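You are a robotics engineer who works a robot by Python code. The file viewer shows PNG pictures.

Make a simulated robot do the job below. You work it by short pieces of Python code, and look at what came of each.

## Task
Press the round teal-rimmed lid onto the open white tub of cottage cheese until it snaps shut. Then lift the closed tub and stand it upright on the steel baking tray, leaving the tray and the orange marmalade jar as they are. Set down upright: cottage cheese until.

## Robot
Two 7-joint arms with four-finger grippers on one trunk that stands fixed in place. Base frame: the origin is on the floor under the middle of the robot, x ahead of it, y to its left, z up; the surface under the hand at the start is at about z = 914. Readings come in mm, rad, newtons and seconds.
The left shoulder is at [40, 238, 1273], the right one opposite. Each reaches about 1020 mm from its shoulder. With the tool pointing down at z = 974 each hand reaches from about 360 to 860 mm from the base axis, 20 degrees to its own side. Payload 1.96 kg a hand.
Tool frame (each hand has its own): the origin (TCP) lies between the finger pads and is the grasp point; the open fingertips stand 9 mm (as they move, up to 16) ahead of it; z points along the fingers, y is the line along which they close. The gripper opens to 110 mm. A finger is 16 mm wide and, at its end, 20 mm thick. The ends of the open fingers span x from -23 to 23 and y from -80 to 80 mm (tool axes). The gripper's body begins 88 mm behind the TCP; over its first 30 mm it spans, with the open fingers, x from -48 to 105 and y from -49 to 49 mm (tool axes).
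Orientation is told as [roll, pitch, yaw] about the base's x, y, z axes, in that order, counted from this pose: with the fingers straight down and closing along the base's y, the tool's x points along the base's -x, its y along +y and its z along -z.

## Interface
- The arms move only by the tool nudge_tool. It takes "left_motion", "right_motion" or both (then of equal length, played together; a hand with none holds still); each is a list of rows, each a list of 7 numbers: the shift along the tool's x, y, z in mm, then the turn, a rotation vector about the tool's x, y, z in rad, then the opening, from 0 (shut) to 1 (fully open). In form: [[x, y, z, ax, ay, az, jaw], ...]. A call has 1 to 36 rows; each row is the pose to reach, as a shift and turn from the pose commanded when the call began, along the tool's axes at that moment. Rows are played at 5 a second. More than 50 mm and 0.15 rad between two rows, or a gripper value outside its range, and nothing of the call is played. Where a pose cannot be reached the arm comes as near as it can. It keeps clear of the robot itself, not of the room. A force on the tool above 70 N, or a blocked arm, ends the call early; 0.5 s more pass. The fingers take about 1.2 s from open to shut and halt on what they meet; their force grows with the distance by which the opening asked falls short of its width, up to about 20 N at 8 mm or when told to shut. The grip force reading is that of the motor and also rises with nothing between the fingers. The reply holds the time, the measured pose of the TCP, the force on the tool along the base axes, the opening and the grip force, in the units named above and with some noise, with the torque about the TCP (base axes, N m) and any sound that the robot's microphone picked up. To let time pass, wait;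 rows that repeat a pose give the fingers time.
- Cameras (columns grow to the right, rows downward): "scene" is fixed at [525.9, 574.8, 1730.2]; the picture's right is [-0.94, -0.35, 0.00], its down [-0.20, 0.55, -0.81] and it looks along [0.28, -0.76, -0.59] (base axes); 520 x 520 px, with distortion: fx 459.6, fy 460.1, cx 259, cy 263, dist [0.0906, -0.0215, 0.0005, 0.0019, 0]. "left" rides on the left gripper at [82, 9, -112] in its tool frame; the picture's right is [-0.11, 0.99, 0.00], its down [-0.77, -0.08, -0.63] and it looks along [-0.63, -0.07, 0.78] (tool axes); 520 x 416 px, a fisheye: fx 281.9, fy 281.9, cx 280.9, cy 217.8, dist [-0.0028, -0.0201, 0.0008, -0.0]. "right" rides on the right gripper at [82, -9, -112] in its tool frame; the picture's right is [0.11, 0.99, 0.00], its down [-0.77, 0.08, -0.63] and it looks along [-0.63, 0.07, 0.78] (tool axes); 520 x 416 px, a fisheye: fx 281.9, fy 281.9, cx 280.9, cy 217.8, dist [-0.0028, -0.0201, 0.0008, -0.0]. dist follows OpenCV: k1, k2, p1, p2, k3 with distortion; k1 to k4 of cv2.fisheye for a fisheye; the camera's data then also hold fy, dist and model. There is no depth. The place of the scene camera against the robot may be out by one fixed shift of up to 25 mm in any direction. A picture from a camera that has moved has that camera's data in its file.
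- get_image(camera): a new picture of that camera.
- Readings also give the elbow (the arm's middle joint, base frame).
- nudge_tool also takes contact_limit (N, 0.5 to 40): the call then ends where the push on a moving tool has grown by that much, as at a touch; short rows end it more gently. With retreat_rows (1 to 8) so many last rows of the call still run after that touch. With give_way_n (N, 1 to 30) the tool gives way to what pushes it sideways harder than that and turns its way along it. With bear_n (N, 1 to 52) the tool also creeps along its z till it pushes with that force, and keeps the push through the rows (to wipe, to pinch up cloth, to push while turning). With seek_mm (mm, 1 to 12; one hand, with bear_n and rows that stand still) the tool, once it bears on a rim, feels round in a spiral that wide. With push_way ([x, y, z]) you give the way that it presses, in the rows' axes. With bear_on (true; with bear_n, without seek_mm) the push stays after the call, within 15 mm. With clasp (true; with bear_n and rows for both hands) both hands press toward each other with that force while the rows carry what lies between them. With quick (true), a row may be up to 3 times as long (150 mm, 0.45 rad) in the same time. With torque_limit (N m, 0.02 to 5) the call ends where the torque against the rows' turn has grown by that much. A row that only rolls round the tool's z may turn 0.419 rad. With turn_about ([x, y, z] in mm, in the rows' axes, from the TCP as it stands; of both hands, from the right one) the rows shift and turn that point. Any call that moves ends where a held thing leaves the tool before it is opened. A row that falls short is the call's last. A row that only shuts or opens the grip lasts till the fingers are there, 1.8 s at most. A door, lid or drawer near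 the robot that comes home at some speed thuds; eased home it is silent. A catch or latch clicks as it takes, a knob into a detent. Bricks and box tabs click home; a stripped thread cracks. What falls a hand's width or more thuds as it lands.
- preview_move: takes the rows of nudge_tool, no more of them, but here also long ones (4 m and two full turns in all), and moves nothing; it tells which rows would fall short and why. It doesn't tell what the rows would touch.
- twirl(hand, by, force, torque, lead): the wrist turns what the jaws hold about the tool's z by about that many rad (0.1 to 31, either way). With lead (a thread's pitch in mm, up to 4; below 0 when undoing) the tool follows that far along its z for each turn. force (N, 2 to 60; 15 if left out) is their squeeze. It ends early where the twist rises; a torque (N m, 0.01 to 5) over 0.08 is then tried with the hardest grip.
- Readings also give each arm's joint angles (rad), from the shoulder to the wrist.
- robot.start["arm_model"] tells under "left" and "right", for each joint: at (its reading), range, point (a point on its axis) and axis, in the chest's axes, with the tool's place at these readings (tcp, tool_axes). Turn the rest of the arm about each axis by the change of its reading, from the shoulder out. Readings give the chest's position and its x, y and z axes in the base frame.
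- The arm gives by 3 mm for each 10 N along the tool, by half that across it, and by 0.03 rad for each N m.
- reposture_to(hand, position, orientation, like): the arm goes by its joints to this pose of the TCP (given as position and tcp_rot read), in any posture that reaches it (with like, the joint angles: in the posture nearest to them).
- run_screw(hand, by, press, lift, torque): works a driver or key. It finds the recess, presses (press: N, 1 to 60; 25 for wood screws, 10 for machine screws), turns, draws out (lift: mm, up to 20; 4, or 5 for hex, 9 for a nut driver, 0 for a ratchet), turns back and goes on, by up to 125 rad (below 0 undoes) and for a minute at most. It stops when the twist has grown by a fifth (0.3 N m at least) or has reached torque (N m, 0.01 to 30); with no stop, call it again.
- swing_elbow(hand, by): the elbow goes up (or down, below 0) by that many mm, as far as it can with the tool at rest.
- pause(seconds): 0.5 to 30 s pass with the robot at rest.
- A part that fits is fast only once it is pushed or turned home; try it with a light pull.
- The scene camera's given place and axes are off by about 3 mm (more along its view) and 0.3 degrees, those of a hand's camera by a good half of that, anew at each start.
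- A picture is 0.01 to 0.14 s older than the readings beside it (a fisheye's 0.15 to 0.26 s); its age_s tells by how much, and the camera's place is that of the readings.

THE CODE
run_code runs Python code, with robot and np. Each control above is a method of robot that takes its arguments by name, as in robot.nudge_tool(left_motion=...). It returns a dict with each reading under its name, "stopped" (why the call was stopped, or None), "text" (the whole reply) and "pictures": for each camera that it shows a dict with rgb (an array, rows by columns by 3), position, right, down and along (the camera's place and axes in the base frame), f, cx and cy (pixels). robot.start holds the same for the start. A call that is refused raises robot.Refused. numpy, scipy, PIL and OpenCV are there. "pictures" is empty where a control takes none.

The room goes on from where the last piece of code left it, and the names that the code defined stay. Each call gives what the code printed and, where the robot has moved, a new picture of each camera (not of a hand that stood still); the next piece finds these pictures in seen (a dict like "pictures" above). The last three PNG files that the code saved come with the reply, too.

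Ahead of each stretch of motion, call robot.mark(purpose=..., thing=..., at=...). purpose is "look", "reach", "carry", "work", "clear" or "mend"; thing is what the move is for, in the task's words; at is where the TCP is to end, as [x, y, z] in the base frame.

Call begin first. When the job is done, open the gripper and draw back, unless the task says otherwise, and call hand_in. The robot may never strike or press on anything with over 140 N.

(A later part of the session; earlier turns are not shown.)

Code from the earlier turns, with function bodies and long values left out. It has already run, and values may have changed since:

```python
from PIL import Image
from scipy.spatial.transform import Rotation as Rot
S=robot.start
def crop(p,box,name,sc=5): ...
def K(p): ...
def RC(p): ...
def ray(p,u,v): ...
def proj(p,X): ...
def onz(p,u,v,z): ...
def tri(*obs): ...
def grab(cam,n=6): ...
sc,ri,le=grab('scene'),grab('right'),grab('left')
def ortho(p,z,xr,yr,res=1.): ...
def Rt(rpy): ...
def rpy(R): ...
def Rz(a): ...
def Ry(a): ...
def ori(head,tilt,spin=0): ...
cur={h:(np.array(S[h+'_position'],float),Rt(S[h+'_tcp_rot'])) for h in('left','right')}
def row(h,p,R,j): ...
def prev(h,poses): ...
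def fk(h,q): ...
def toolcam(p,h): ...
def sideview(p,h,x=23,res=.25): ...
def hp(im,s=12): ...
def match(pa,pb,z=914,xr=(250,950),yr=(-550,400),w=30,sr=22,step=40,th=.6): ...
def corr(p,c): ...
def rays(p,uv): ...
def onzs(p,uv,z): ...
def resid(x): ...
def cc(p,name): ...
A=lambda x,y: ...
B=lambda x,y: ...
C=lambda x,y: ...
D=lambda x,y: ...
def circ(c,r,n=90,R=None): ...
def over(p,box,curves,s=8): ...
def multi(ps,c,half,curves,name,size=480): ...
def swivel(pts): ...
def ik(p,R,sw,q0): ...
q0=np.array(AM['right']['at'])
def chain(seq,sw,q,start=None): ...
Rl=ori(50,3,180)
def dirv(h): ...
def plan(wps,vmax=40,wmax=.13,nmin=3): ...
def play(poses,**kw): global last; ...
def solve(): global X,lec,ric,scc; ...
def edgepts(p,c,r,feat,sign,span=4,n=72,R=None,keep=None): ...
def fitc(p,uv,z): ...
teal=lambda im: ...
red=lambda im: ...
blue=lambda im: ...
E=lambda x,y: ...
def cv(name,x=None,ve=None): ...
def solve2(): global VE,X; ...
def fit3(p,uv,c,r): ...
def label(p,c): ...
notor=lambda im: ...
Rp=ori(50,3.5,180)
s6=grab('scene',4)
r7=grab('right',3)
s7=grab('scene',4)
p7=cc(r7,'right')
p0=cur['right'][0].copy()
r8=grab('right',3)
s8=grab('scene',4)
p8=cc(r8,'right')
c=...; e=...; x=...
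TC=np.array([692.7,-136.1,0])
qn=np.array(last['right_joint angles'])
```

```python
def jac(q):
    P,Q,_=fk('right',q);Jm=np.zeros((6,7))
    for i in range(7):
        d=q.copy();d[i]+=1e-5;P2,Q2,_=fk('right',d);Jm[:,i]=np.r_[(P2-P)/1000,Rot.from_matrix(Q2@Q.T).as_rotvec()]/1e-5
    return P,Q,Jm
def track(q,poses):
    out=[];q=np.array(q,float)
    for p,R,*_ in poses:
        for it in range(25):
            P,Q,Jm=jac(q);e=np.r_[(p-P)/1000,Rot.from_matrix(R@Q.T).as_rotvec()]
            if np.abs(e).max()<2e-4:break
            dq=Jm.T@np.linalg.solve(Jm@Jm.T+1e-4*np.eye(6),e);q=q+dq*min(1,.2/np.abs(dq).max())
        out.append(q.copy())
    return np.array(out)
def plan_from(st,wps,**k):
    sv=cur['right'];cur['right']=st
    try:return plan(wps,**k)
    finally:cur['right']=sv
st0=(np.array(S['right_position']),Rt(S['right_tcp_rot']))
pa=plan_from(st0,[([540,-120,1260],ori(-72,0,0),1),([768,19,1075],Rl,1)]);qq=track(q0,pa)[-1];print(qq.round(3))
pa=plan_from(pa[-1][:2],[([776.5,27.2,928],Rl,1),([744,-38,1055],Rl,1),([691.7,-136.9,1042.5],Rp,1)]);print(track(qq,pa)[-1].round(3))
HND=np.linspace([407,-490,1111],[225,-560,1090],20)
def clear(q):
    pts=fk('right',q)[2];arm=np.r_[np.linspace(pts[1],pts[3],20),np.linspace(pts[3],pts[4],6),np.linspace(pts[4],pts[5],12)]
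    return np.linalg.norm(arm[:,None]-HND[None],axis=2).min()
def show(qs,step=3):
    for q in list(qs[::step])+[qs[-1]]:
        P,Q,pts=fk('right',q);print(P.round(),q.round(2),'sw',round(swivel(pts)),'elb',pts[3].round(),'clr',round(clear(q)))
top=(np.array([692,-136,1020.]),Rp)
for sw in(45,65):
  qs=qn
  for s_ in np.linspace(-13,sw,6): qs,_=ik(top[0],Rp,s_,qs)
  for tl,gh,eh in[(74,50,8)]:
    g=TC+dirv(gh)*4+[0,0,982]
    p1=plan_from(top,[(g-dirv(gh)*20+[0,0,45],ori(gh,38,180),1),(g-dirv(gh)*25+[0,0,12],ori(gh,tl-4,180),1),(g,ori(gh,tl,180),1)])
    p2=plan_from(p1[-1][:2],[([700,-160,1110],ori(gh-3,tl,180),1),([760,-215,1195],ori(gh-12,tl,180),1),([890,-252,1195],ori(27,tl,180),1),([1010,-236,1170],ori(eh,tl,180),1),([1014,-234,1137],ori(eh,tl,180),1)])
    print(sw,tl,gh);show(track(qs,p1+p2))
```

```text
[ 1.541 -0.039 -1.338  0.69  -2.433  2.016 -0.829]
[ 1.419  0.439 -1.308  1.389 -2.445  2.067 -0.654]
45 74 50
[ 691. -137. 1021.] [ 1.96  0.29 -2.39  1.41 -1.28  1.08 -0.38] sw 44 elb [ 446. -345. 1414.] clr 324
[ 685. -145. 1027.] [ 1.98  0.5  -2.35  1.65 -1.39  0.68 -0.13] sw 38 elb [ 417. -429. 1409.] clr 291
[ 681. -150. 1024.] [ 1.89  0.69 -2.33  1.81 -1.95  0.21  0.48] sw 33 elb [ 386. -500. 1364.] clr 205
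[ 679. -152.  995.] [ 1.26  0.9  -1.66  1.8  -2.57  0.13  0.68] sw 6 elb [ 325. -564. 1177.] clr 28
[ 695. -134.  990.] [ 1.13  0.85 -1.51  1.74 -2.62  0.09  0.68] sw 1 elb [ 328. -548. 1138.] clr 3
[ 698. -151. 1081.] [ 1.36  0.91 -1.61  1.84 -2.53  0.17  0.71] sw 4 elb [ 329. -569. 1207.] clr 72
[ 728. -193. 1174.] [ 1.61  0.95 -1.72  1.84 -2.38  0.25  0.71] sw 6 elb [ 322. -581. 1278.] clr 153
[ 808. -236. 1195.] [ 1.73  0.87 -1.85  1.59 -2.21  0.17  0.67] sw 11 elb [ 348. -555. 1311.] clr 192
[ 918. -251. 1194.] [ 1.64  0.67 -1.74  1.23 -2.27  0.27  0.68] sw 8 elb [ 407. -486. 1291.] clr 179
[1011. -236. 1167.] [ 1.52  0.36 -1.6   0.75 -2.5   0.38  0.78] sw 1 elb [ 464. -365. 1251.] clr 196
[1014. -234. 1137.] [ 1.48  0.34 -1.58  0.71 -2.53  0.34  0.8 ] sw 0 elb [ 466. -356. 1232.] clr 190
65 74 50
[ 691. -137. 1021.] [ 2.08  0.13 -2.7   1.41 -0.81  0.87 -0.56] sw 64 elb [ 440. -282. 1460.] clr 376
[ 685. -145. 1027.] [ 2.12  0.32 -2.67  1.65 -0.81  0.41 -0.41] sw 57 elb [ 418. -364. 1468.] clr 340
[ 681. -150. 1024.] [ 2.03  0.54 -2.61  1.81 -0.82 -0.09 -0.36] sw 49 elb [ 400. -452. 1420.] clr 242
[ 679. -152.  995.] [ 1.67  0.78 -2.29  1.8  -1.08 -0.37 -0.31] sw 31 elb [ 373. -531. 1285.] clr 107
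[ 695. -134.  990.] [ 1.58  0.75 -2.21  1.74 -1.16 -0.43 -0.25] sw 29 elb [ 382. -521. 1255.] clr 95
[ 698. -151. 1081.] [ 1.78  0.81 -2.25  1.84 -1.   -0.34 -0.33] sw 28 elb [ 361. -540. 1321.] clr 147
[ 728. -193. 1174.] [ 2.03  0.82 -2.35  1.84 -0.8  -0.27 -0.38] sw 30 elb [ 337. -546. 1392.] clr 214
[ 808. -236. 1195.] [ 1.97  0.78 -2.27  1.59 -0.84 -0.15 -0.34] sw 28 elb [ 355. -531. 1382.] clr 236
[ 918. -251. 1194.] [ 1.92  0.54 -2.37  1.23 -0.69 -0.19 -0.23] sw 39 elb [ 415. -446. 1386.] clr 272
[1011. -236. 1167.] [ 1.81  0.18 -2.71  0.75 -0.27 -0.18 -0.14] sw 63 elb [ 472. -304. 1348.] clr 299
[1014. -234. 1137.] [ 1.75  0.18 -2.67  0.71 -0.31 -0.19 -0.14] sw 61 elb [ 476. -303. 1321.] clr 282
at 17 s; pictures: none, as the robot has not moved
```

```python
GP=np.array([[x,sy*y,z] for x in(-23,23) for sy in(-1,1) for y,z in[(80,3),(60,10),(65,-40),(40,-40),(49,-88)]]+[[x,y,z] for x in(-48,30) for y in(-49,49) for z in(-88,-150)]+[[105,y,z] for y in(-25,10) for z in(-95,-140)],float)
def hand_clear(P,Q,tub=True):
    W=P+GP@Q.T
    def cyl(c,r,top): 
        d=np.linalg.norm(W[:,:2]-c,axis=1)-r;h=W[:,2]-top;return np.where((d>0)&(h>0),np.hypot(d,h),np.maximum(d,h)).min()
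    d=-((W[:,:2]-[866,-24])@[.955,-.297]);h=W[:,2]-1083;led=np.where((d>0)&(h>0),np.hypot(d,h),np.maximum(d,h)).min()
    return np.round([cyl(TC[:2],49,1027),cyl([583,105],35,1152),led,cyl([963,-117],37,1178),W[:,2].min()-913])
up=(np.array([680,-152,1075.]),ori(50,10,180))
qa=track(qn,plan_from(top,[([690,-139,1045],Rp,1),(*up,1)]))[-1]
for tl,gh,eh,sw in[(78,35,5,55),(78,25,5,55),(78,40,5,70)]:
    g=TC+dirv(gh)*4+[0,0,982]
    pg=(g-dirv(gh)*70+[0,0,45],ori(gh,tl-8,180))
    qb,e=ik(*pg,sw,np.array([1.9,.4,-2.55,2.1,0,-1.2,-.5]))
    print('==',tl,gh,sw,qb.round(2),round(e,4))
    for s_ in np.linspace(0,1,9):
        q=qa+(qb-qa)*s_;P,Q,_=fk('right',q);print(P.round(),hand_clear(P,Q),round(clear(q)))
    p1=plan_from(pg,[(g-dirv(gh)*35+[0,0,10],ori(gh,tl,180),1),(g,ori(gh,tl,180),1)])
    p2=plan_from(p1[-1][:2],[([700,-160,1110],ori(gh-3,tl,180),1),([760,-215,1195],ori(gh-10,tl,180),1),([890,-250,1195],ori(12,tl,180),1),([1010,-236,1170],ori(eh,tl,180),1),([1014,-234,1137],ori(eh,tl,180),1)])
    show(track(qb,p1+p2))
```

```text
== 78 35 55 [ 1.99  0.57 -2.77  2.09 -0.42 -1.01 -0.25] 0.0
[ 680. -152. 1075.] [ 41. 160.  57. 181. 148.] 125
[ 673. -100. 1058.] [ 17. 117.  79. 171. 126.] 145
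[ 651.  -52. 1040.] [  2.  77. 117. 201. 106.] 165
[ 622.  -17. 1026.] [ 26.  51. 154. 237.  91.] 184
[ 599.    1. 1019.] [ 32.  42. 182. 265.  81.] 203
[ 592.   -3. 1017.] [ 38.  45. 187. 270.  75.] 213
[ 601.  -32. 1018.] [ 16.  60. 168. 252.  74.] 210
[ 621.  -89. 1020.] [-31. 100. 135. 235.  77.] 194
[ 639. -174. 1027.] [ 34. 173. 103. 255.  89.] 166
[ 644. -170. 1017.] [ 1.94  0.58 -2.75  2.06 -0.44 -1.04 -0.24] sw 54 elb [ 403. -470. 1379.] clr 159
[ 696. -134.  982.] [ 1.75  0.5  -2.63  1.85 -0.49 -1.1  -0.17] sw 51 elb [ 434. -437. 1316.] clr 166
[ 697. -143. 1048.] [ 1.9   0.53 -2.65  1.94 -0.42 -1.05 -0.21] sw 51 elb [ 417. -449. 1372.] clr 190
[ 709. -174. 1143.] [ 2.13  0.57 -2.7   2.   -0.36 -0.92 -0.22] sw 51 elb [ 377. -467. 1449.] clr 228
[ 776. -222. 1195.] [ 2.21  0.55 -2.72  1.83 -0.31 -0.76 -0.19] sw 52 elb [ 366. -458. 1478.] clr 267
[ 881. -250. 1195.] [ 2.1   0.4  -2.73  1.49 -0.17 -0.65 -0.17] sw 58 elb [ 411. -399. 1455.] clr 313
[ 995. -239. 1180.] [ 1.88  0.18 -2.77  0.92 -0.07 -0.39 -0.17] sw 66 elb [ 466. -308. 1376.] clr 314
[1014. -234. 1137.] [ 1.75  0.15 -2.75  0.74 -0.11 -0.34 -0.16] sw 66 elb [ 478. -292. 1322.] clr 290
[1014. -234. 1137.] [ 1.75  0.15 -2.75  0.74 -0.11 -0.34 -0.16] sw 66 elb [ 478. -292. 1322.] clr 290
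== 78 25 55 [ 1.97  0.5  -2.74  2.17 -0.07 -1.26 -0.28] 0.0
[ 680. -152. 1075.] [ 41. 160.  57. 181. 148.] 125
[ 665.  -83. 1060.] [ 17. 100.  92. 180. 129.] 146
[ 631.  -20. 1047.] [ 31.  51. 145. 229. 114.] 166
[ 593.   27. 1041.] [ 62.  28. 196. 280. 102.] 187
[ 568.   50. 1041.] [ 78.  32. 227. 314.  96.] 206
[ 567.   47. 1040.] [ 84.  31. 224. 311.  91.] 222
[ 588.   11. 1035.] [ 57.  24. 193. 276.  83.] 226
[ 616.  -61. 1027.] [-15.  68. 151. 246.  79.] 216
[ 633. -164. 1027.] [ 34. 159. 119. 267.  89.] 196
[ 639. -161. 1017.] [ 1.92  0.5  -2.72  2.14 -0.09 -1.29 -0.26] sw 54 elb [ 422. -438. 1378.] clr 188
[ 696. -134.  982.] [ 1.76  0.43 -2.64  1.91 -0.17 -1.31 -0.19] sw 52 elb [ 447. -408. 1320.] clr 190
[ 697. -143. 1048.] [ 1.91  0.46 -2.65  2.   -0.1  -1.27 -0.23] sw 52 elb [ 430. -420. 1378.] clr 215
[ 709. -174. 1143.] [ 2.14  0.49 -2.69  2.07 -0.   -1.14 -0.26] sw 53 elb [ 390. -436. 1460.] clr 253
[ 776. -223. 1195.] [ 2.22  0.48 -2.73  1.88  0.01 -0.92 -0.27] sw 55 elb [ 375. -431. 1490.] clr 284
[ 881. -250. 1195.] [ 2.09  0.42 -2.7   1.49 -0.13 -0.65 -0.23] sw 56 elb [ 410. -406. 1451.] clr 311
[ 995. -239. 1180.] [ 1.87  0.2  -2.73  0.92 -0.07 -0.38 -0.23] sw 64 elb [ 465. -315. 1373.] clr 309
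[1014. -234. 1137.] [ 1.75  0.16 -2.71  0.74 -0.1  -0.34 -0.22] sw 64 elb [ 477. -296. 1320.] clr 286
[1014. -234. 1137.] [ 1.75  0.16 -2.71  0.74 -0.1  -0.34 -0.22] sw 64 elb [ 477. -296. 1320.] clr 286
== 78 40 70 [ 2.05  0.41 -2.99  2.04 -0.59 -1.13  0.09] 0.0
[ 680. -152. 1075.] [ 41. 160.  57. 181. 148.] 125
[ 677.  -93. 1052.] [ 12. 110.  77. 168. 119.] 151
[ 657.  -41. 1027.] [ 11.  64. 114. 197.  91.] 176
[ 629.   -5. 1004.] [ 27.  36. 151. 234.  69.] 200
[604.   9. 989.] [ 28.  29. 180. 263.  52.] 224
[595.   0. 982.] [ 38.  38. 185. 268.  40.] 240
[602. -34. 984.] [ 13.  61. 166. 250.  40.] 238
[622. -95. 998.] [-30. 106. 131. 232.  55.] 215
[ 642. -179. 1027.] [ 34. 181.  95. 249.  89.] 176
[ 647. -174. 1017.] [ 2.    0.42 -2.96  2.01 -0.59 -1.16  0.08] sw 69 elb [ 422. -414. 1413.] clr 173
[ 696. -134.  982.] [ 1.83  0.37 -2.84  1.81 -0.57 -1.22  0.11] sw 65 elb [ 450. -389. 1347.] clr 196
[ 697. -142. 1048.] [ 1.98  0.39 -2.86  1.9  -0.54 -1.16  0.11] sw 65 elb [ 431. -398. 1407.] clr 212
[ 709. -174. 1143.] [ 2.2   0.42 -2.91  1.96 -0.56 -1.03  0.16] sw 65 elb [ 387. -413. 1486.] clr 233
[ 776. -222. 1195.] [ 2.27  0.4  -2.94  1.8  -0.53 -0.87  0.23] sw 67 elb [ 376. -405. 1510.] clr 271
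[ 881. -250. 1195.] [ 2.15  0.25 -2.97  1.48 -0.25 -0.75  0.2 ] sw 74 elb [ 418. -341. 1481.] clr 332
[ 995. -239. 1180.] [ 1.91  0.09 -3.01  0.92 -0.17 -0.42  0.2 ] sw 81 elb [ 467. -272. 1386.] clr 338
[1014. -234. 1137.] [ 1.78  0.07 -3.01  0.74 -0.19 -0.37  0.2 ] sw 82 elb [ 479. -263. 1330.] clr 311
[1014. -234. 1137.] [ 1.78  0.07 -3.01  0.74 -0.19 -0.37  0.2 ] sw 82 elb [ 479. -263. 1330.] clr 311
at 17 s; pictures: none, as the robot has not moved
```

```python
import itertools
res=[]
for t0,z0 in[(15,1075),(35,1075)]:
    up=(TC-dirv(50)*20+[0,0,z0],ori(50,t0,180))
    qa=track(qn,plan_from(top,[([690,-139,1045],ori(50,t0*.4,180),1),(*up,1)]))[-1]
    for tm,hm,zm,sw in itertools.product((55,65,75),(35,45,55),(1070,),(35,42)):
        pm=TC-dirv(40)*55+[0,0,zm]
        qb,e=ik(pm,ori(hm,tm,180),sw,np.array([1.9,.6,-2.45,2.0,0,-.8,-.8]))
        if e>1e-3 or qb[5]>0: continue
        qs=[qa+(qb-qa)*s_ for s_ in np.linspace(0,1,13)];F=[fk('right',q) for q in qs]
        Ps=np.array([f[0] for f in F])
        print(t0,'|',tm,hm,sw,qb.round(2),'len',round(np.linalg.norm(np.diff(Ps,axis=0),axis=1).sum()),Ps[6].round(),np.min([hand_clear(f[0],f[1]) for f in F],0),round(min(clear(q) for q in qs)))
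```

```text
15 | 55 35 35 [ 2.03  0.74 -2.44  2.07  0.33 -0.52 -1.25] len 414 [ 568.   -1. 1118.] [ 32.  61.  57. 181. 132.] 103
15 | 55 35 42 [ 2.1   0.67 -2.56  2.07  0.12 -0.51 -0.98] len 394 [ 569.   -1. 1096.] [ 27.  61.  57. 181. 132.] 103
15 | 55 45 35 [ 2.03  0.77 -2.45  2.    0.21 -0.25 -1.4 ] len 354 [ 572.  -28. 1101.] [ 29.  86.  57. 181. 132.] 103
15 | 55 45 42 [ 2.1   0.7  -2.58  2.   -0.25 -0.26 -0.87] len 298 [ 592.  -39. 1072.] [ 20.  87.  57. 178. 132.] 103
15 | 55 55 42 [ 2.09  0.71 -2.58  1.9  -1.7  -0.13  0.39] len 141 [ 704. -112. 1061.] [  7. 134.  44. 144. 110.] 103
15 | 65 35 35 [ 1.96  0.78 -2.45  2.1  -0.1  -0.64 -0.87] len 350 [ 588.  -16. 1089.] [ 26.  66.  57. 177. 132.] 103
15 | 65 35 42 [ 2.04  0.7  -2.58  2.1  -0.22 -0.69 -0.65] len 353 [ 590.  -11. 1075.] [ 20.  60.  57. 176. 132.] 103
15 | 65 45 35 [ 1.97  0.81 -2.46  2.01 -0.5  -0.38 -0.71] len 247 [ 615.  -58. 1064.] [ 15.  94.  57. 175. 128.] 103
15 | 65 45 42 [ 2.04  0.73 -2.59  2.01 -0.67 -0.46 -0.44] len 252 [ 623.  -53. 1054.] [  6.  85.  57. 172. 117.] 103
15 | 65 55 35 [ 1.96  0.82 -2.45  1.91 -1.48 -0.23  0.1 ] len 129 [ 692. -116. 1052.] [  7. 137.  47. 151. 105.] 103
15 | 65 55 42 [ 2.03  0.75 -2.59  1.91 -1.42 -0.36  0.15] len 160 [ 688.  -99. 1047.] [  2. 121.  50. 151.  99.] 103
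15 | 75 35 35 [ 1.88  0.8  -2.44  2.1  -0.38 -0.81 -0.62] len 319 [ 608.  -23. 1070.] [ 18.  62.  57. 173. 126.] 103
15 | 75 35 42 [ 1.95  0.73 -2.58  2.1  -0.42 -0.89 -0.45] len 337 [ 606.  -13. 1061.] [ 16.  53.  57. 172. 121.] 103
15 | 75 45 35 [ 1.88  0.83 -2.45  2.01 -0.81 -0.57 -0.4 ] len 221 [ 640.  -66. 1049.] [  3.  95.  57. 169. 109.] 103
15 | 75 45 42 [ 1.96  0.76 -2.59  2.01 -0.83 -0.68 -0.25] len 246 [ 641.  -54. 1043.] [ -0.  83.  57. 167. 103.] 103
15 | 75 55 35 [ 1.87  0.84 -2.44  1.9  -1.44 -0.47  0.11] len 152 [ 696. -109. 1043.] [ -0. 132.  45. 146.  95.] 103
15 | 75 55 42 [ 1.95  0.77 -2.58  1.9  -1.36 -0.59  0.15] len 181 [ 691.  -92. 1038.] [ -6. 115.  48. 147.  91.] 103
35 | 55 35 35 [ 2.03  0.74 -2.44  2.07  0.33 -0.52 -1.25] len 461 [ 550.   16. 1137.] [ 33.  44.  58. 183. 132.] 27
35 | 55 35 42 [ 2.1   0.67 -2.56  2.07  0.12 -0.51 -0.98] len 456 [ 547.   23. 1115.] [ 25.  36.  58. 183. 132.] 27
35 | 55 45 35 [ 2.03  0.77 -2.45  2.    0.21 -0.25 -1.4 ] len 403 [ 555.   -7. 1117.] [ 33.  63.  58. 183. 132.] 27
35 | 55 45 42 [ 2.1   0.7  -2.58  2.   -0.25 -0.26 -0.87] len 371 [ 569.   -8. 1087.] [ 18.  72.  58. 183. 132.] 27
35 | 55 55 42 [ 2.09  0.71 -2.58  1.9  -1.7  -0.13  0.39] len 206 [ 671.  -67. 1067.] [ 11.  84.  58. 167. 115.] 27
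35 | 65 35 35 [ 1.96  0.78 -2.45  2.1  -0.1  -0.64 -0.87] len 404 [ 567.    5. 1112.] [ 29.  62.  58. 183. 132.] 27
35 | 65 35 42 [ 2.04  0.7  -2.58  2.1  -0.22 -0.69 -0.65] len 419 [ 564.   16. 1098.] [ 20.  56.  58. 183. 132.] 27
35 | 65 45 35 [ 1.97  0.81 -2.46  2.01 -0.5  -0.38 -0.71] len 311 [ 592.  -29. 1083.] [ 21.  76.  58. 182. 132.] 27
35 | 65 45 42 [ 2.04  0.73 -2.59  2.01 -0.67 -0.46 -0.44] len 328 [ 596.  -19. 1072.] [ 12.  62.  58. 180. 126.] 27
35 | 65 55 35 [ 1.96  0.82 -2.45  1.91 -1.48 -0.23  0.1 ] len 183 [ 663.  -78. 1064.] [ 11.  97.  58. 170. 116.] 27
35 | 65 55 42 [ 2.03  0.75 -2.59  1.91 -1.42 -0.36  0.15] len 227 [ 656.  -57. 1059.] [  4.  78.  58. 170. 110.] 27
35 | 75 35 35 [ 1.88  0.8  -2.44  2.1  -0.38 -0.81 -0.62] len 370 [ 584.   -2. 1097.] [ 25.  57.  58. 182. 132.] 27
35 | 75 35 42 [ 1.95  0.73 -2.58  2.1  -0.42 -0.89 -0.45] len 399 [ 579.   13. 1087.] [ 18.  47.  58. 182. 132.] 27
35 | 75 45 35 [ 1.88  0.83 -2.45  2.01 -0.81 -0.57 -0.4 ] len 280 [ 614.  -37. 1071.] [ 17.  71.  58. 178. 131.] 27
35 | 75 45 42 [ 1.96  0.76 -2.59  2.01 -0.83 -0.68 -0.25] len 314 [ 611.  -21. 1065.] [  9.  57.  58. 177. 122.] 27
35 | 75 55 35 [ 1.87  0.84 -2.44  1.9  -1.44 -0.47  0.11] len 191 [ 666.  -74. 1059.] [  7.  95.  58. 167. 112.] 27
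35 | 75 55 42 [ 1.95  0.77 -2.58  1.9  -1.36 -0.59  0.15] len 236 [ 658.  -53. 1054.] [  1.  75.  58. 168. 107.] 27
at 17 s; pictures: none, as the robot has not moved
```

```python
up=(np.array([688,-141,1085.]),Rp)
qa=track(qn,plan_from(top,[(*up,1)]))[-1];print(qa.round(2),clear(qa),clear(qn))
for tm,hm,sw,tl,gh,eh in[(68,46,40,78,25,5),(72,48,40,78,25,5),(72,48,40,82,22,5)]:
    pm=(TC-dirv(40)*50+[0,0,1085],ori(hm,tm,180))
    qb,e=ik(*pm,sw,np.array([1.9,.6,-2.45,2.0,0,-.8,-.8]))
    qs=[qa+(qb-qa)*s_ for s_ in np.linspace(0,1,13)];F=[fk('right',q) for q in qs];Ps=np.array([f[0] for f in F])
    print('==',tm,hm,sw,qb.round(2),'len',round(np.linalg.norm(np.diff(Ps,axis=0),axis=1).sum()),Ps[6].round(),np.min([hand_clear(f[0],f[1]) for f in F],0),round(min(clear(q) for q in qs)))
    g=TC+dirv(gh)*4+[0,0,982]
    p1=plan_from(pm,[(g-dirv(gh)*55+[0,0,40],ori(gh+2,tl-2,180),1),(g-dirv(gh)*35+[0,0,6],ori(gh,tl,180),1),(g,ori(gh,tl,180),1)])
    p2=plan_from(p1[-1][:2],[([700,-160,1110],ori(gh-3,tl,180),1),([760,-215,1195],ori(gh-10,tl,180),1),([890,-250,1195],ori(9,tl,180),1),([1010,-236,1170],ori(eh,tl,180),1),([1014,-234,1137],ori(eh,tl,180),1)])
    show(track(qb,p1+p2),2)
```

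```text
[ 1.5   0.45 -1.33  1.4  -2.4   2.11 -0.66] 169.0137265839424 139.7607322715701
== 68 46 40 [ 2.03  0.76 -2.56  2.01 -0.75 -0.46 -0.39] len 193 [ 661.  -78. 1054.] [ 10. 103.  51. 152. 115.] 169
[ 653. -168. 1083.] [ 2.03  0.75 -2.57  2.02 -0.7  -0.51 -0.4 ] sw 41 elb [ 354. -526. 1397.] clr 174
[ 647. -164. 1056.] [ 1.95  0.68 -2.6   2.1  -0.36 -0.9  -0.47] sw 44 elb [ 379. -505. 1377.] clr 163
[ 650. -155. 1008.] [ 1.74  0.64 -2.5   2.08 -0.2  -1.24 -0.45] sw 41 elb [ 406. -486. 1308.] clr 135
[ 689. -138.  982.] [ 1.67  0.56 -2.46  1.93 -0.21 -1.21 -0.41] sw 41 elb [ 426. -457. 1284.] clr 144
[ 696. -135.  990.] [ 1.68  0.55 -2.46  1.92 -0.2  -1.2  -0.41] sw 41 elb [ 428. -453. 1290.] clr 153
[ 697. -143. 1048.] [ 1.81  0.58 -2.47  2.   -0.11 -1.17 -0.46] sw 40 elb [ 415. -466. 1338.] clr 180
[ 700. -160. 1111.] [ 1.96  0.62 -2.48  2.06 -0.02 -1.11 -0.5 ] sw 40 elb [ 394. -480. 1389.] clr 211
[ 728. -193. 1174.] [ 2.11  0.64 -2.51  2.03  0.07 -1.   -0.55] sw 41 elb [ 369. -486. 1438.] clr 248
[ 776. -223. 1195.] [ 2.14  0.61 -2.53  1.88  0.1  -0.89 -0.56] sw 43 elb [ 370. -477. 1449.] clr 267
[ 845. -245. 1195.] [ 2.07  0.55 -2.53  1.64  0.08 -0.75 -0.55] sw 45 elb [ 393. -452. 1436.] clr 284
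[ 918. -249. 1194.] [ 1.99  0.43 -2.52  1.34  0.08 -0.59 -0.55] sw 48 elb [ 426. -407. 1413.] clr 303
[ 995. -239. 1180.] [ 1.83  0.27 -2.53  0.92  0.08 -0.38 -0.57] sw 52 elb [ 464. -338. 1358.] clr 288
[1014. -234. 1145.] [ 1.72  0.22 -2.49  0.75  0.02 -0.32 -0.56] sw 51 elb [ 475. -317. 1313.] clr 269
[1014. -234. 1137.] [ 1.71  0.22 -2.48  0.74  0.01 -0.32 -0.55] sw 50 elb [ 475. -317. 1306.] clr 265
== 72 48 40 [ 2.    0.77 -2.56  1.98 -0.94 -0.52 -0.22] len 182 [ 679.  -88. 1048.] [  6. 111.  46. 145. 105.] 160
[ 653. -168. 1083.] [ 2.    0.76 -2.57  2.   -0.87 -0.56 -0.26] sw 41 elb [ 354. -531. 1385.] clr 160
[ 647. -165. 1057.] [ 1.95  0.69 -2.61  2.09 -0.42 -0.91 -0.42] sw 44 elb [ 378. -506. 1375.] clr 159
[ 650. -155. 1009.] [ 1.75  0.63 -2.52  2.08 -0.19 -1.24 -0.44] sw 42 elb [ 407. -484. 1313.] clr 139
[ 689. -138.  982.] [ 1.68  0.55 -2.48  1.93 -0.21 -1.22 -0.4 ] sw 42 elb [ 427. -454. 1287.] clr 147
[ 696. -135.  990.] [ 1.69  0.54 -2.47  1.92 -0.19 -1.21 -0.4 ] sw 42 elb [ 429. -450. 1293.] clr 156
[ 697. -143. 1048.] [ 1.82  0.58 -2.48  2.   -0.11 -1.17 -0.44] sw 41 elb [ 417. -463. 1341.] clr 182
[ 700. -160. 1111.] [ 1.97  0.61 -2.5   2.06 -0.02 -1.12 -0.49] sw 41 elb [ 394. -477. 1393.] clr 213
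[ 728. -193. 1174.] [ 2.12  0.63 -2.53  2.03  0.07 -1.   -0.53] sw 42 elb [ 369. -483. 1441.] clr 249
[ 776. -223. 1195.] [ 2.14  0.6  -2.55  1.88  0.1  -0.89 -0.54] sw 43 elb [ 370. -473. 1452.] clr 269
[ 845. -245. 1195.] [ 2.08  0.54 -2.54  1.64  0.07 -0.75 -0.53] sw 45 elb [ 393. -449. 1438.] clr 286
[ 918. -249. 1194.] [ 1.99  0.43 -2.53  1.34  0.07 -0.59 -0.53] sw 49 elb [ 426. -404. 1415.] clr 306
[ 995. -239. 1180.] [ 1.84  0.26 -2.54  0.92  0.07 -0.38 -0.54] sw 53 elb [ 464. -336. 1360.] clr 290
[1014. -234. 1145.] [ 1.73  0.22 -2.51  0.75  0.01 -0.32 -0.54] sw 52 elb [ 475. -316. 1314.] clr 271
[1014. -234. 1137.] [ 1.71  0.22 -2.5   0.74 -0.   -0.32 -0.53] sw 51 elb [ 475. -315. 1307.] clr 266
== 72 48 40 [ 2.    0.77 -2.56  1.98 -0.94 -0.52 -0.22] len 182 [ 679.  -88. 1048.] [  6. 111.  46. 145. 105.] 160
[ 653. -168. 1084.] [ 2.    0.76 -2.57  2.   -0.86 -0.57 -0.26] sw 41 elb [ 353. -531. 1385.] clr 160
[ 647. -164. 1062.] [ 1.93  0.7  -2.58  2.11 -0.4  -0.97 -0.43] sw 43 elb [ 378. -510. 1368.] clr 155
[ 646. -154. 1016.] [ 1.7   0.64 -2.46  2.1  -0.16 -1.36 -0.45] sw 39 elb [ 406. -488. 1295.] clr 129
[ 688. -138.  982.] [ 1.61  0.56 -2.42  1.93 -0.18 -1.35 -0.39] sw 38 elb [ 427. -456. 1263.] clr 132
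[ 696. -135.  990.] [ 1.63  0.55 -2.42  1.91 -0.17 -1.33 -0.4 ] sw 38 elb [ 429. -452. 1269.] clr 140
[ 697. -143. 1048.] [ 1.75  0.59 -2.42  2.   -0.09 -1.3  -0.45] sw 38 elb [ 418. -466. 1315.] clr 167
[ 700. -160. 1111.] [ 1.89  0.63 -2.43  2.07  0.01 -1.26 -0.5 ] sw 37 elb [ 399. -482. 1365.] clr 198
[ 728. -193. 1174.] [ 2.04  0.65 -2.44  2.04  0.12 -1.15 -0.55] sw 38 elb [ 376. -491. 1414.] clr 235
[ 776. -223. 1195.] [ 2.07  0.63 -2.46  1.9   0.13 -1.03 -0.56] sw 39 elb [ 376. -484. 1426.] clr 253
[ 845. -245. 1195.] [ 2.02  0.58 -2.45  1.65  0.05 -0.85 -0.55] sw 41 elb [ 395. -463. 1414.] clr 266
[ 918. -249. 1194.] [ 1.93  0.47 -2.44  1.35  0.01 -0.67 -0.54] sw 43 elb [ 426. -421. 1392.] clr 282
[ 995. -239. 1180.] [ 1.79  0.3  -2.43  0.93 -0.02 -0.46 -0.53] sw 47 elb [ 464. -350. 1342.] clr 270
[1014. -234. 1145.] [ 1.69  0.25 -2.4   0.76 -0.09 -0.4  -0.51] sw 46 elb [ 474. -326. 1298.] clr 254
[1014. -234. 1137.] [ 1.67  0.25 -2.39  0.75 -0.11 -0.41 -0.5 ] sw 45 elb [ 475. -325. 1291.] clr 250
at 17 s; pictures: none, as the robot has not moved
```

```python
cur['right']=(np.array([692.2,-136.4,1025.8]),Rp)
p0=cur['right'][0].copy();pd=p0-[0,0,6.3]
upP=np.array([688,-141,1100.])
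robot.mark(purpose='clear',thing='round teal-rimmed lid',at=upP.tolist())
r=play([(p0-[0,0,3.5],Rp,.6),(pd,Rp,.6),(pd,Rp,1)]+plan_from((pd,Rp),[(upP,Rp,1)],vmax=28)[0:0]+[(p,R,1) for p,R,_ in plan_from((pd,Rp),[(upP,Rp,1)],vmax=28)])
qa=np.array(r['right_joint angles'])
pm=(TC-dirv(40)*50+[0,0,1098],ori(45,68,180))
qb,e=ik(*pm,38,np.array([1.9,.6,-2.45,2.0,0,-.8,-.8]))
qs=[qa+(qb-qa)*s_ for s_ in np.linspace(0,1,21)];F=[fk('right',q) for q in qs]
cl=np.min([hand_clear(f[0],f[1]) for f in F],0);print(qb.round(2),cl,min(clear(q) for q in qs))
ok=(not r['stopped']) and r['right_finger_gap']>107 and cl[0]>18 and abs(r['right_ft_force'][2])<2.5
if ok:
    robot.mark(purpose='reach',thing='closed tub of cottage cheese',at=[696.5,-134.7,982])
    r=robot.reposture_to(hand='right',position=[float(a) for a in pm[0]],orientation=[float(a) for a in rpy(pm[1])],like=[float(a) for a in qb]);last=r
    cur['right']=pm;print(r['text'],pm[0],rpy(pm[1]))
```

```text
time_s: 19.2
right_position: [688.3, -142.0, 1102.0]
right_tcp_rot: [0.001, 0.062, -2.269]
right_ft_force: [0.5, -0.8, 0.8]
right_moment: [-0.02, 0.04, 0.01]
right_finger_gap: 110.0
right_finger_force: 0.1
right_joint angles: [1.527, 0.457, -1.342, 1.405, -2.372, 2.11, -0.663]
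right_elbow: [450.9, -402.7, 1262.5]
right joints allow a turn about the tool's z of: [3.84, -2.443]
stopped None rows 7 cmd [ 688. -141. 1100.] [ 0.     0.061 -2.269]
[ 2.04  0.78 -2.53  2.02 -0.65 -0.44 -0.49] [ 27. 103.  55. 156. 133.] 178.6413635667935
time_s: 23.5
left_position: [426.8, 131.2, 1325.0]
left_tcp_rot: [-0.001, -0.001, -0.14]
left_ft_force: [-0.1, 0.3, -0.4]
left_moment: [0.02, 0.0, 0.01]
left_finger_gap: 109.7
left_finger_force: 0.0
left_joint angles: [2.08, 0.597, -1.417, 1.993, -1.782, 2.22, -2.58]
left_elbow: [375.3, 459.5, 1464.3]
right_position: [653.7, -167.4, 1096.4]
right_tcp_rot: [-0.008, 1.186, -2.36]
right_ft_force: [-0.3, -0.3, -0.6]
right_moment: [-0.02, -0.01, -0.03]
right_finger_gap: 110.0
right_finger_force: 0.1
right_joint angles: [2.016, 0.803, -2.48, 2.021, -0.614, -0.4, -0.565]
right_elbow: [341.3, -540.8, 1386.9]
chest position: [-0.0, -0.2, 1273.7]
chest axes: [[1.0, 0.0001, 0.0], [-0.0001, 1.0, -0.0001], [0.0, 0.0001, 1.0]] [ 654.39777784 -168.23938048 1098.        ] [ 0.          1.18682389 -2.35619449]
at 24 s; pictures: scene, right
```

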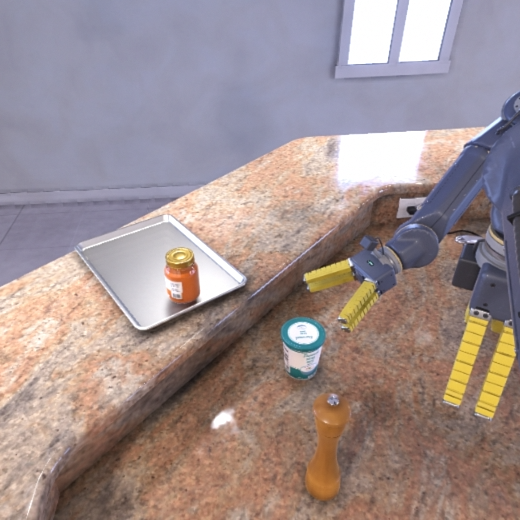

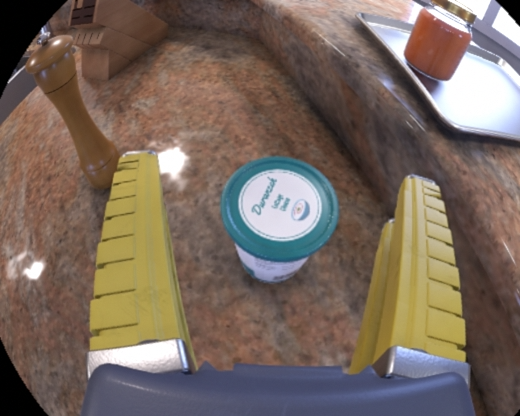

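```python
r9=grab('right',3);p9=cc(r9,'right');c=np.array([692.7,-136,1023.])
for i in range(3): x,e=label(p9,c);c=x[:3]
print(x,e)
qb=np.array(last['right_joint angles'])
for tl,gh,eh in[(78,25,5),(78,15,5),(78,8,5),(74,15,5)]:
    g=TC+dirv(gh)*4+[0,0,982]
    p1=plan([(g-dirv(gh)*45+[0,0,50],ori(gh+2,tl-2,180),1),(g-dirv(gh)*30+[0,0,8],ori(gh,tl,180),1),(g,ori(gh,tl,180),1)])
    p2=plan_from(p1[-1][:2],[([700,-160,1110],ori(gh-2,tl,180),1),([760,-215,1195],ori(8,tl,180),1),([890,-250,1195],ori(6,tl,180),1),([1010,-236,1170],ori(eh,tl,180),1),([1014,-234,1137],ori(eh,tl,180),1)])
    qs=track(qb,p1+p2);print(tl,gh,'clr',round(min(clear(q) for q in qs)),'J3',qs[:,2].min().round(2),'J4',qs[:,3].max().round(2),len(p1),len(p2),prev('right',[k[:2] for k in p1+p2]),np.min([hand_clear(*k[:2]) for k in p1],0))
```

```text
right pos sd [0. 0. 0.]
[ 692.295 -136.231 1023.819   -0.006   -0.015] 0.069
78 25 clr 120 J3 -2.53 J4 2.1 7 18 every row is in reach [  1. 150.  70. 200.  40.]
78 15 clr 145 J3 -2.55 J4 2.16 9 18 every row is in reach [  1. 146.  80. 211.  40.]
78 8 clr 161 J3 -2.56 J4 2.18 10 18 every row is in reach [  1. 142.  87. 218.  40.]
74 15 clr 167 J3 -2.57 J4 2.16 9 18 every row is in reach [ -0. 146.  78. 209.  44.]
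at 24 s; pictures: scene
```

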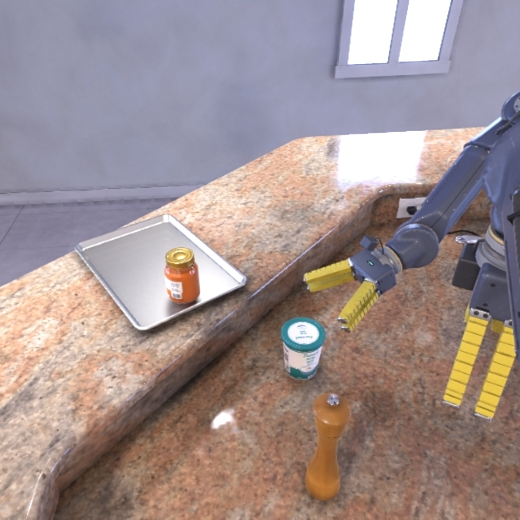

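```python
TC=np.array([692.5,-136.2,0]);tl,gh=78,10
Rg=ori(gh,tl,180);g=TC+dirv(gh)*4+[0,0,982]
r=play(plan([(g-dirv(gh)*46+[0,0,50],ori(gh+3,tl-2,180),1),(g-dirv(gh)*28+[0,0,5],Rg,1)],vmax=25,wmax=.12))
r10=grab('right',3);p10=cc(r10,'right');s10=grab('scene',3)
cs=[circ(TC+[0,0,1025],48.3),circ(TC+[0,0,1016],48.3),circ(TC+[0,0,913],36.5)]
Image.fromarray(over(p10,(70,0,490,380),cs,2)).save('a.png');crop(s10,(260,280,460,420),'b.png',5)
print(clear(np.array(r['right_joint angles'])))
```

```text
time_s: 25.9
right_position: [668.4, -140.2, 986.1]
right_tcp_rot: [-0.015, 1.361, -2.979]
right_ft_force: [-0.6, 0.1, -0.4]
right_moment: [0.01, -0.01, -0.01]
right_finger_gap: 110.0
right_finger_force: 0.0
right_joint angles: [1.452, 0.621, -2.133, 2.03, 0.131, -1.536, -0.646]
right_elbow: [412.4, -471.5, 1210.7]
right joints allow a turn about the tool's z of: [5.934, -2.793]
stopped None rows 10 cmd [ 668.9 -140.4  987. ] [ 0.     1.361 -2.967]
right pos sd [0. 0. 0.]
scene pos sd [0. 0. 0.]
91.67789270809338
at 26 s; pictures: scene, right, a.png, b.png
```

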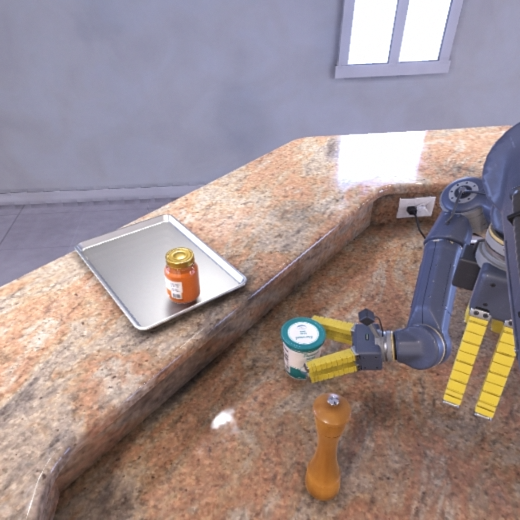

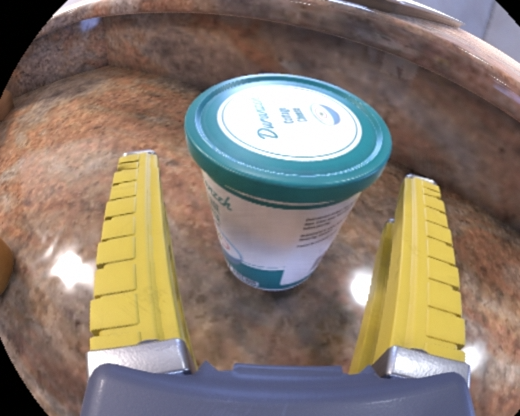

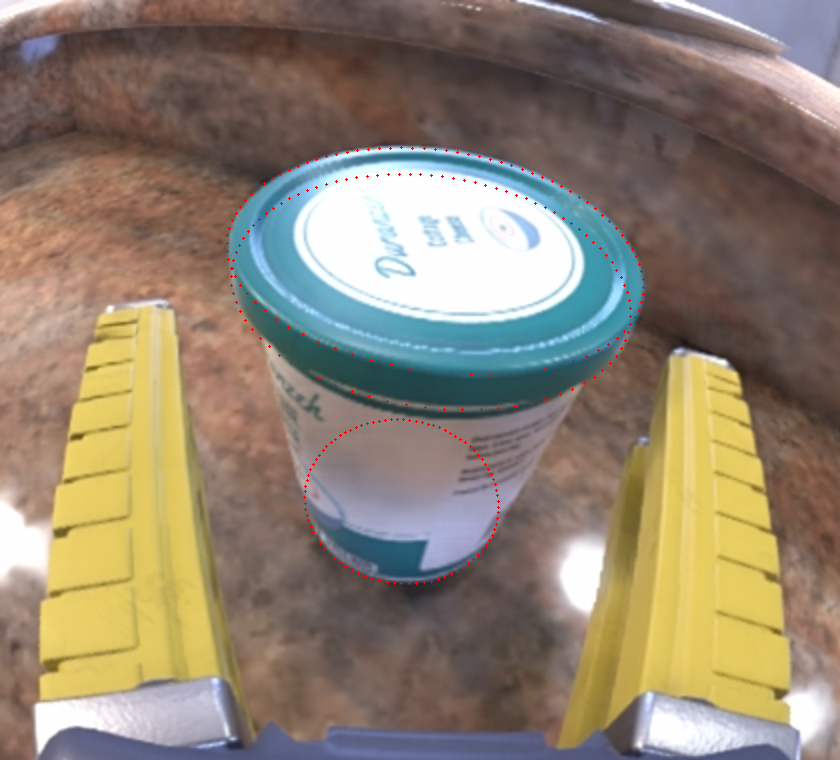

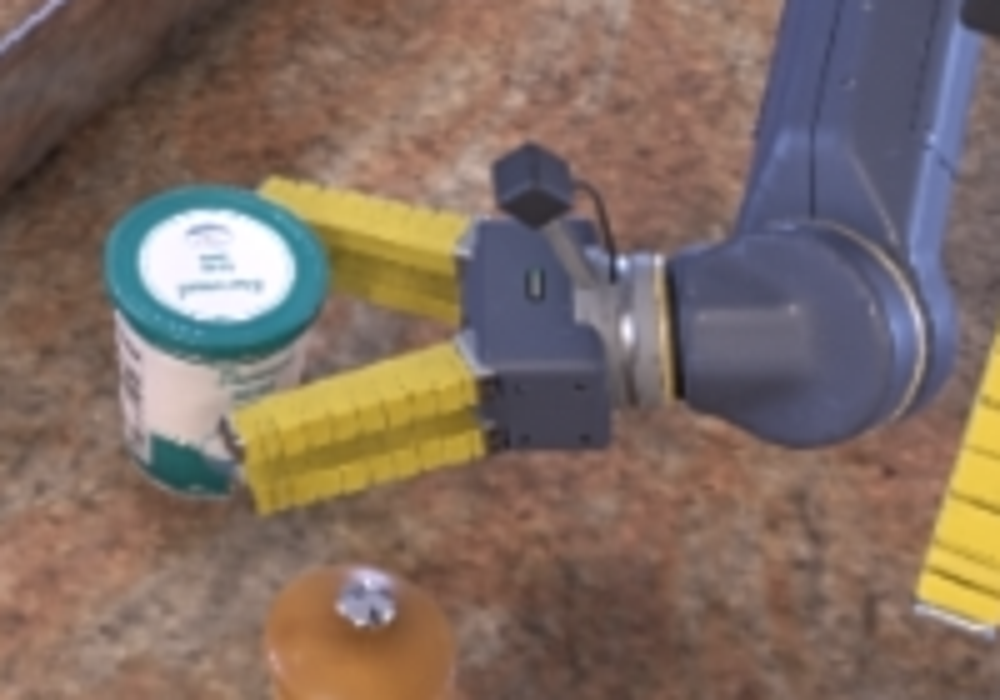

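```python
r=robot.swing_elbow(hand='right',by=75);last=r
print(r['stopped'],r['right_position'],r['right_elbow'],r['right_joint angles'],clear(np.array(r['right_joint angles'])))
if not r['stopped'] and clear(np.array(r['right_joint angles']))>125:
    g=TC+dirv(gh)*5+[0,0,983]
    r=play(plan([(g,Rg,1)],vmax=16)+[(g,Rg,.55)])
    print(clear(np.array(r['right_joint angles'])))
    r11=grab('right',3);p11=cc(r11,'right');s11=grab('scene',3)
    Image.fromarray(over(p11,(70,0,490,380),cs,2)).save('a.png');crop(s11,(260,280,460,420),'b.png',5)
```

```text
None [668.2, -141.6, 985.4] [446.9, -418.9, 1282.6] [1.658, 0.468, -2.452, 2.03, 0.223, -1.646, -0.312] 173.36997930964748
time_s: 29.1
right_position: [697.6, -133.8, 982.6]
right_tcp_rot: [-0.011, 1.361, -2.98]
right_ft_force: [0.7, 0.7, -0.3]
right_moment: [0.0, -0.06, -0.03]
right_finger_gap: 85.9
right_finger_force: 16.4
right_joint angles: [1.6, 0.49, -2.347, 1.939, 0.182, -1.527, -0.435]
right_elbow: [442.7, -424.2, 1259.4]
right joints allow a turn about the tool's z of: [5.934, -2.793]
stopped None rows 4 cmd [ 697.4 -135.3  983. ] [ 0.     1.361 -2.967]
158.68370633808314
right pos sd [0. 0. 0.]
scene pos sd [0. 0. 0.]
at 29 s; pictures: scene, right, a.png, b.png
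```

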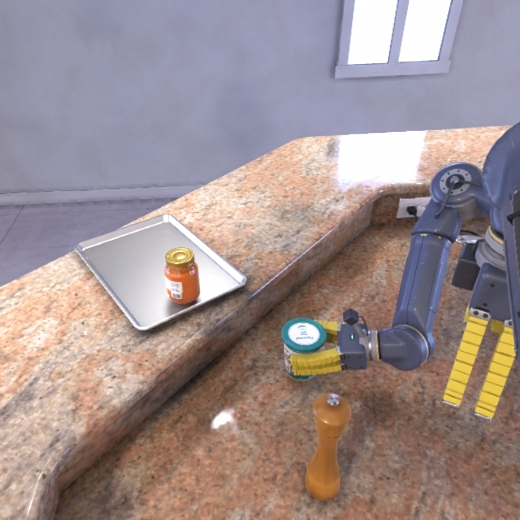

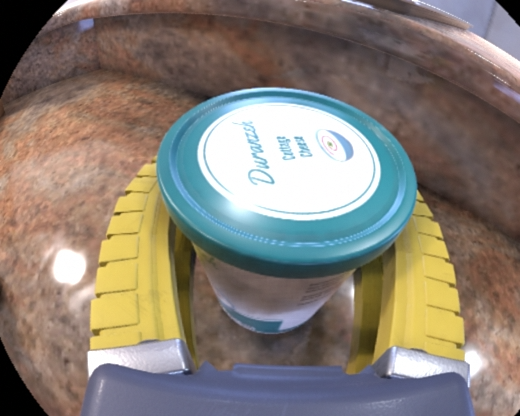

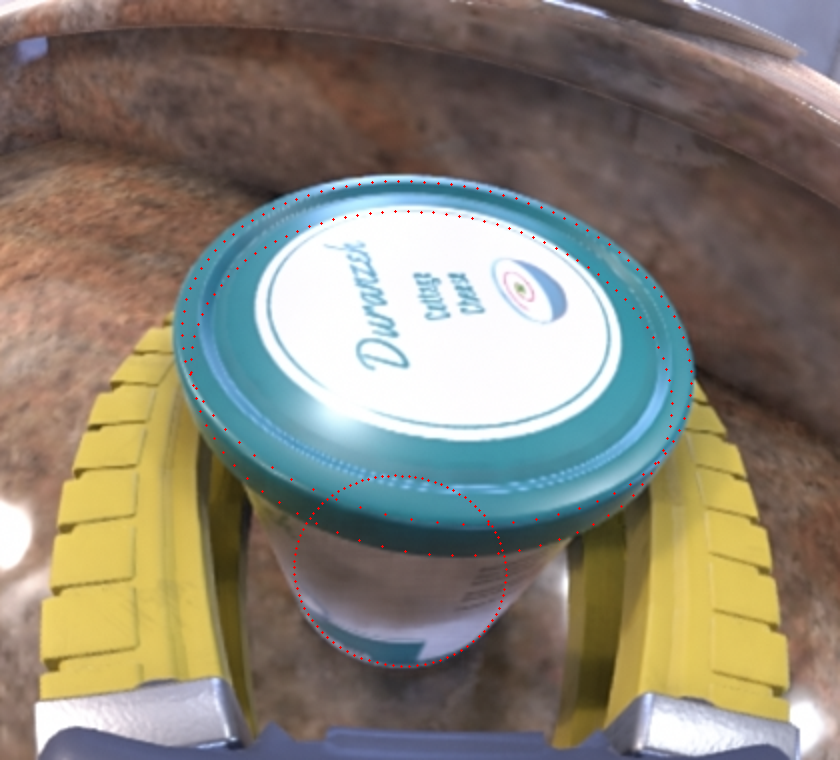

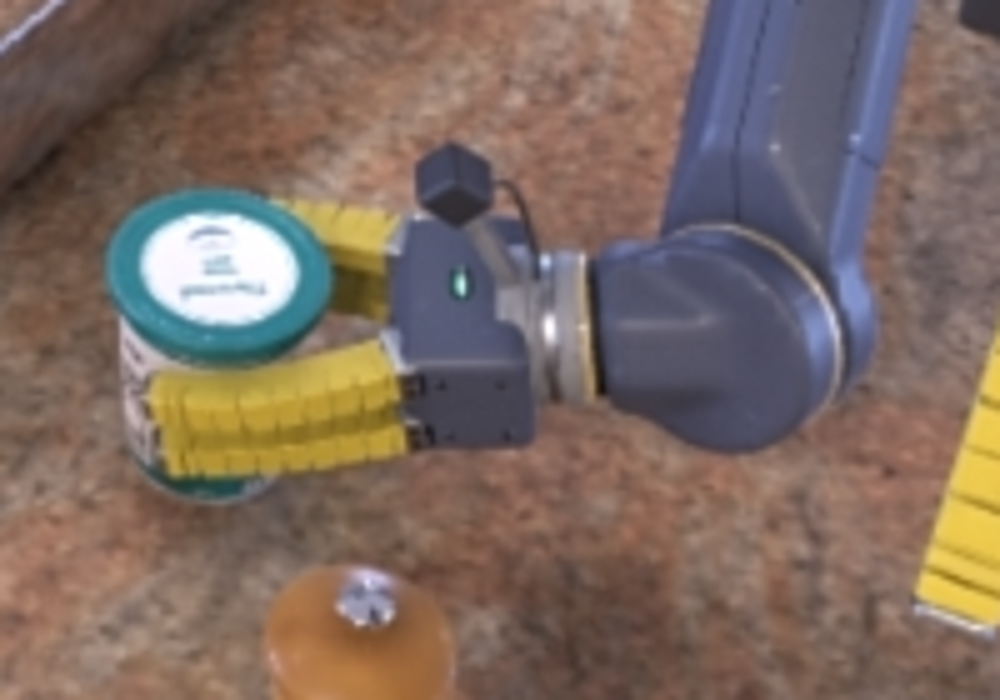

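```python
def tubpose(p,c):
    c=np.array(c,float)
    for i in range(4): x,e=label(p,c);c=x[:3]
    return x,e
print(tubpose(p11,[692.5,-136,1023]))
robot.mark(purpose='carry',thing='closed tub of cottage cheese',at=[1014,-234,1137])
r=play(plan([(g+[1,-1,50],Rg,.55)],vmax=18))
print(clear(np.array(r['right_joint angles'])))
r12=grab('right',3);p12=cc(r12,'right');s12=grab('scene',3)
print(tubpose(p12,[693.5,-137,1071]))
crop(s12,(260,260,460,420),'b.png',5)
Image.fromarray(np.hstack([over(p,(440,220,500,260),[],8) for p in(sc,s12)])).save('a.png')
```

```text
(array([ 691.422, -135.534, 1025.697,   -0.004,   -0.002]), np.float64(0.06))
time_s: 30.4
right_position: [697.6, -137.8, 1032.9]
right_tcp_rot: [-0.011, 1.362, -2.978]
right_ft_force: [-1.0, 0.4, -5.0]
right_moment: [0.01, -0.07, 0.01]
right_finger_gap: 94.8
right_finger_force: 0.7
right_joint angles: [1.58, 0.602, -2.154, 2.016, 0.215, -1.47, -0.661]
right_elbow: [418.9, -464.2, 1256.5]
right joints allow a turn about the tool's z of: [5.76, -2.793]
stopped None rows 4 cmd [ 698.4 -136.3 1033. ] [ 0.     1.361 -2.967]
138.22532429605533
right pos sd [0.05 0.05 0.05]
scene pos sd [0. 0. 0.]
(array([ 695.946, -137.276, 1071.493,   -0.003,    0.018]), np.float64(0.405))
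at 31 s; pictures: scene, right, b.png, a.png
```

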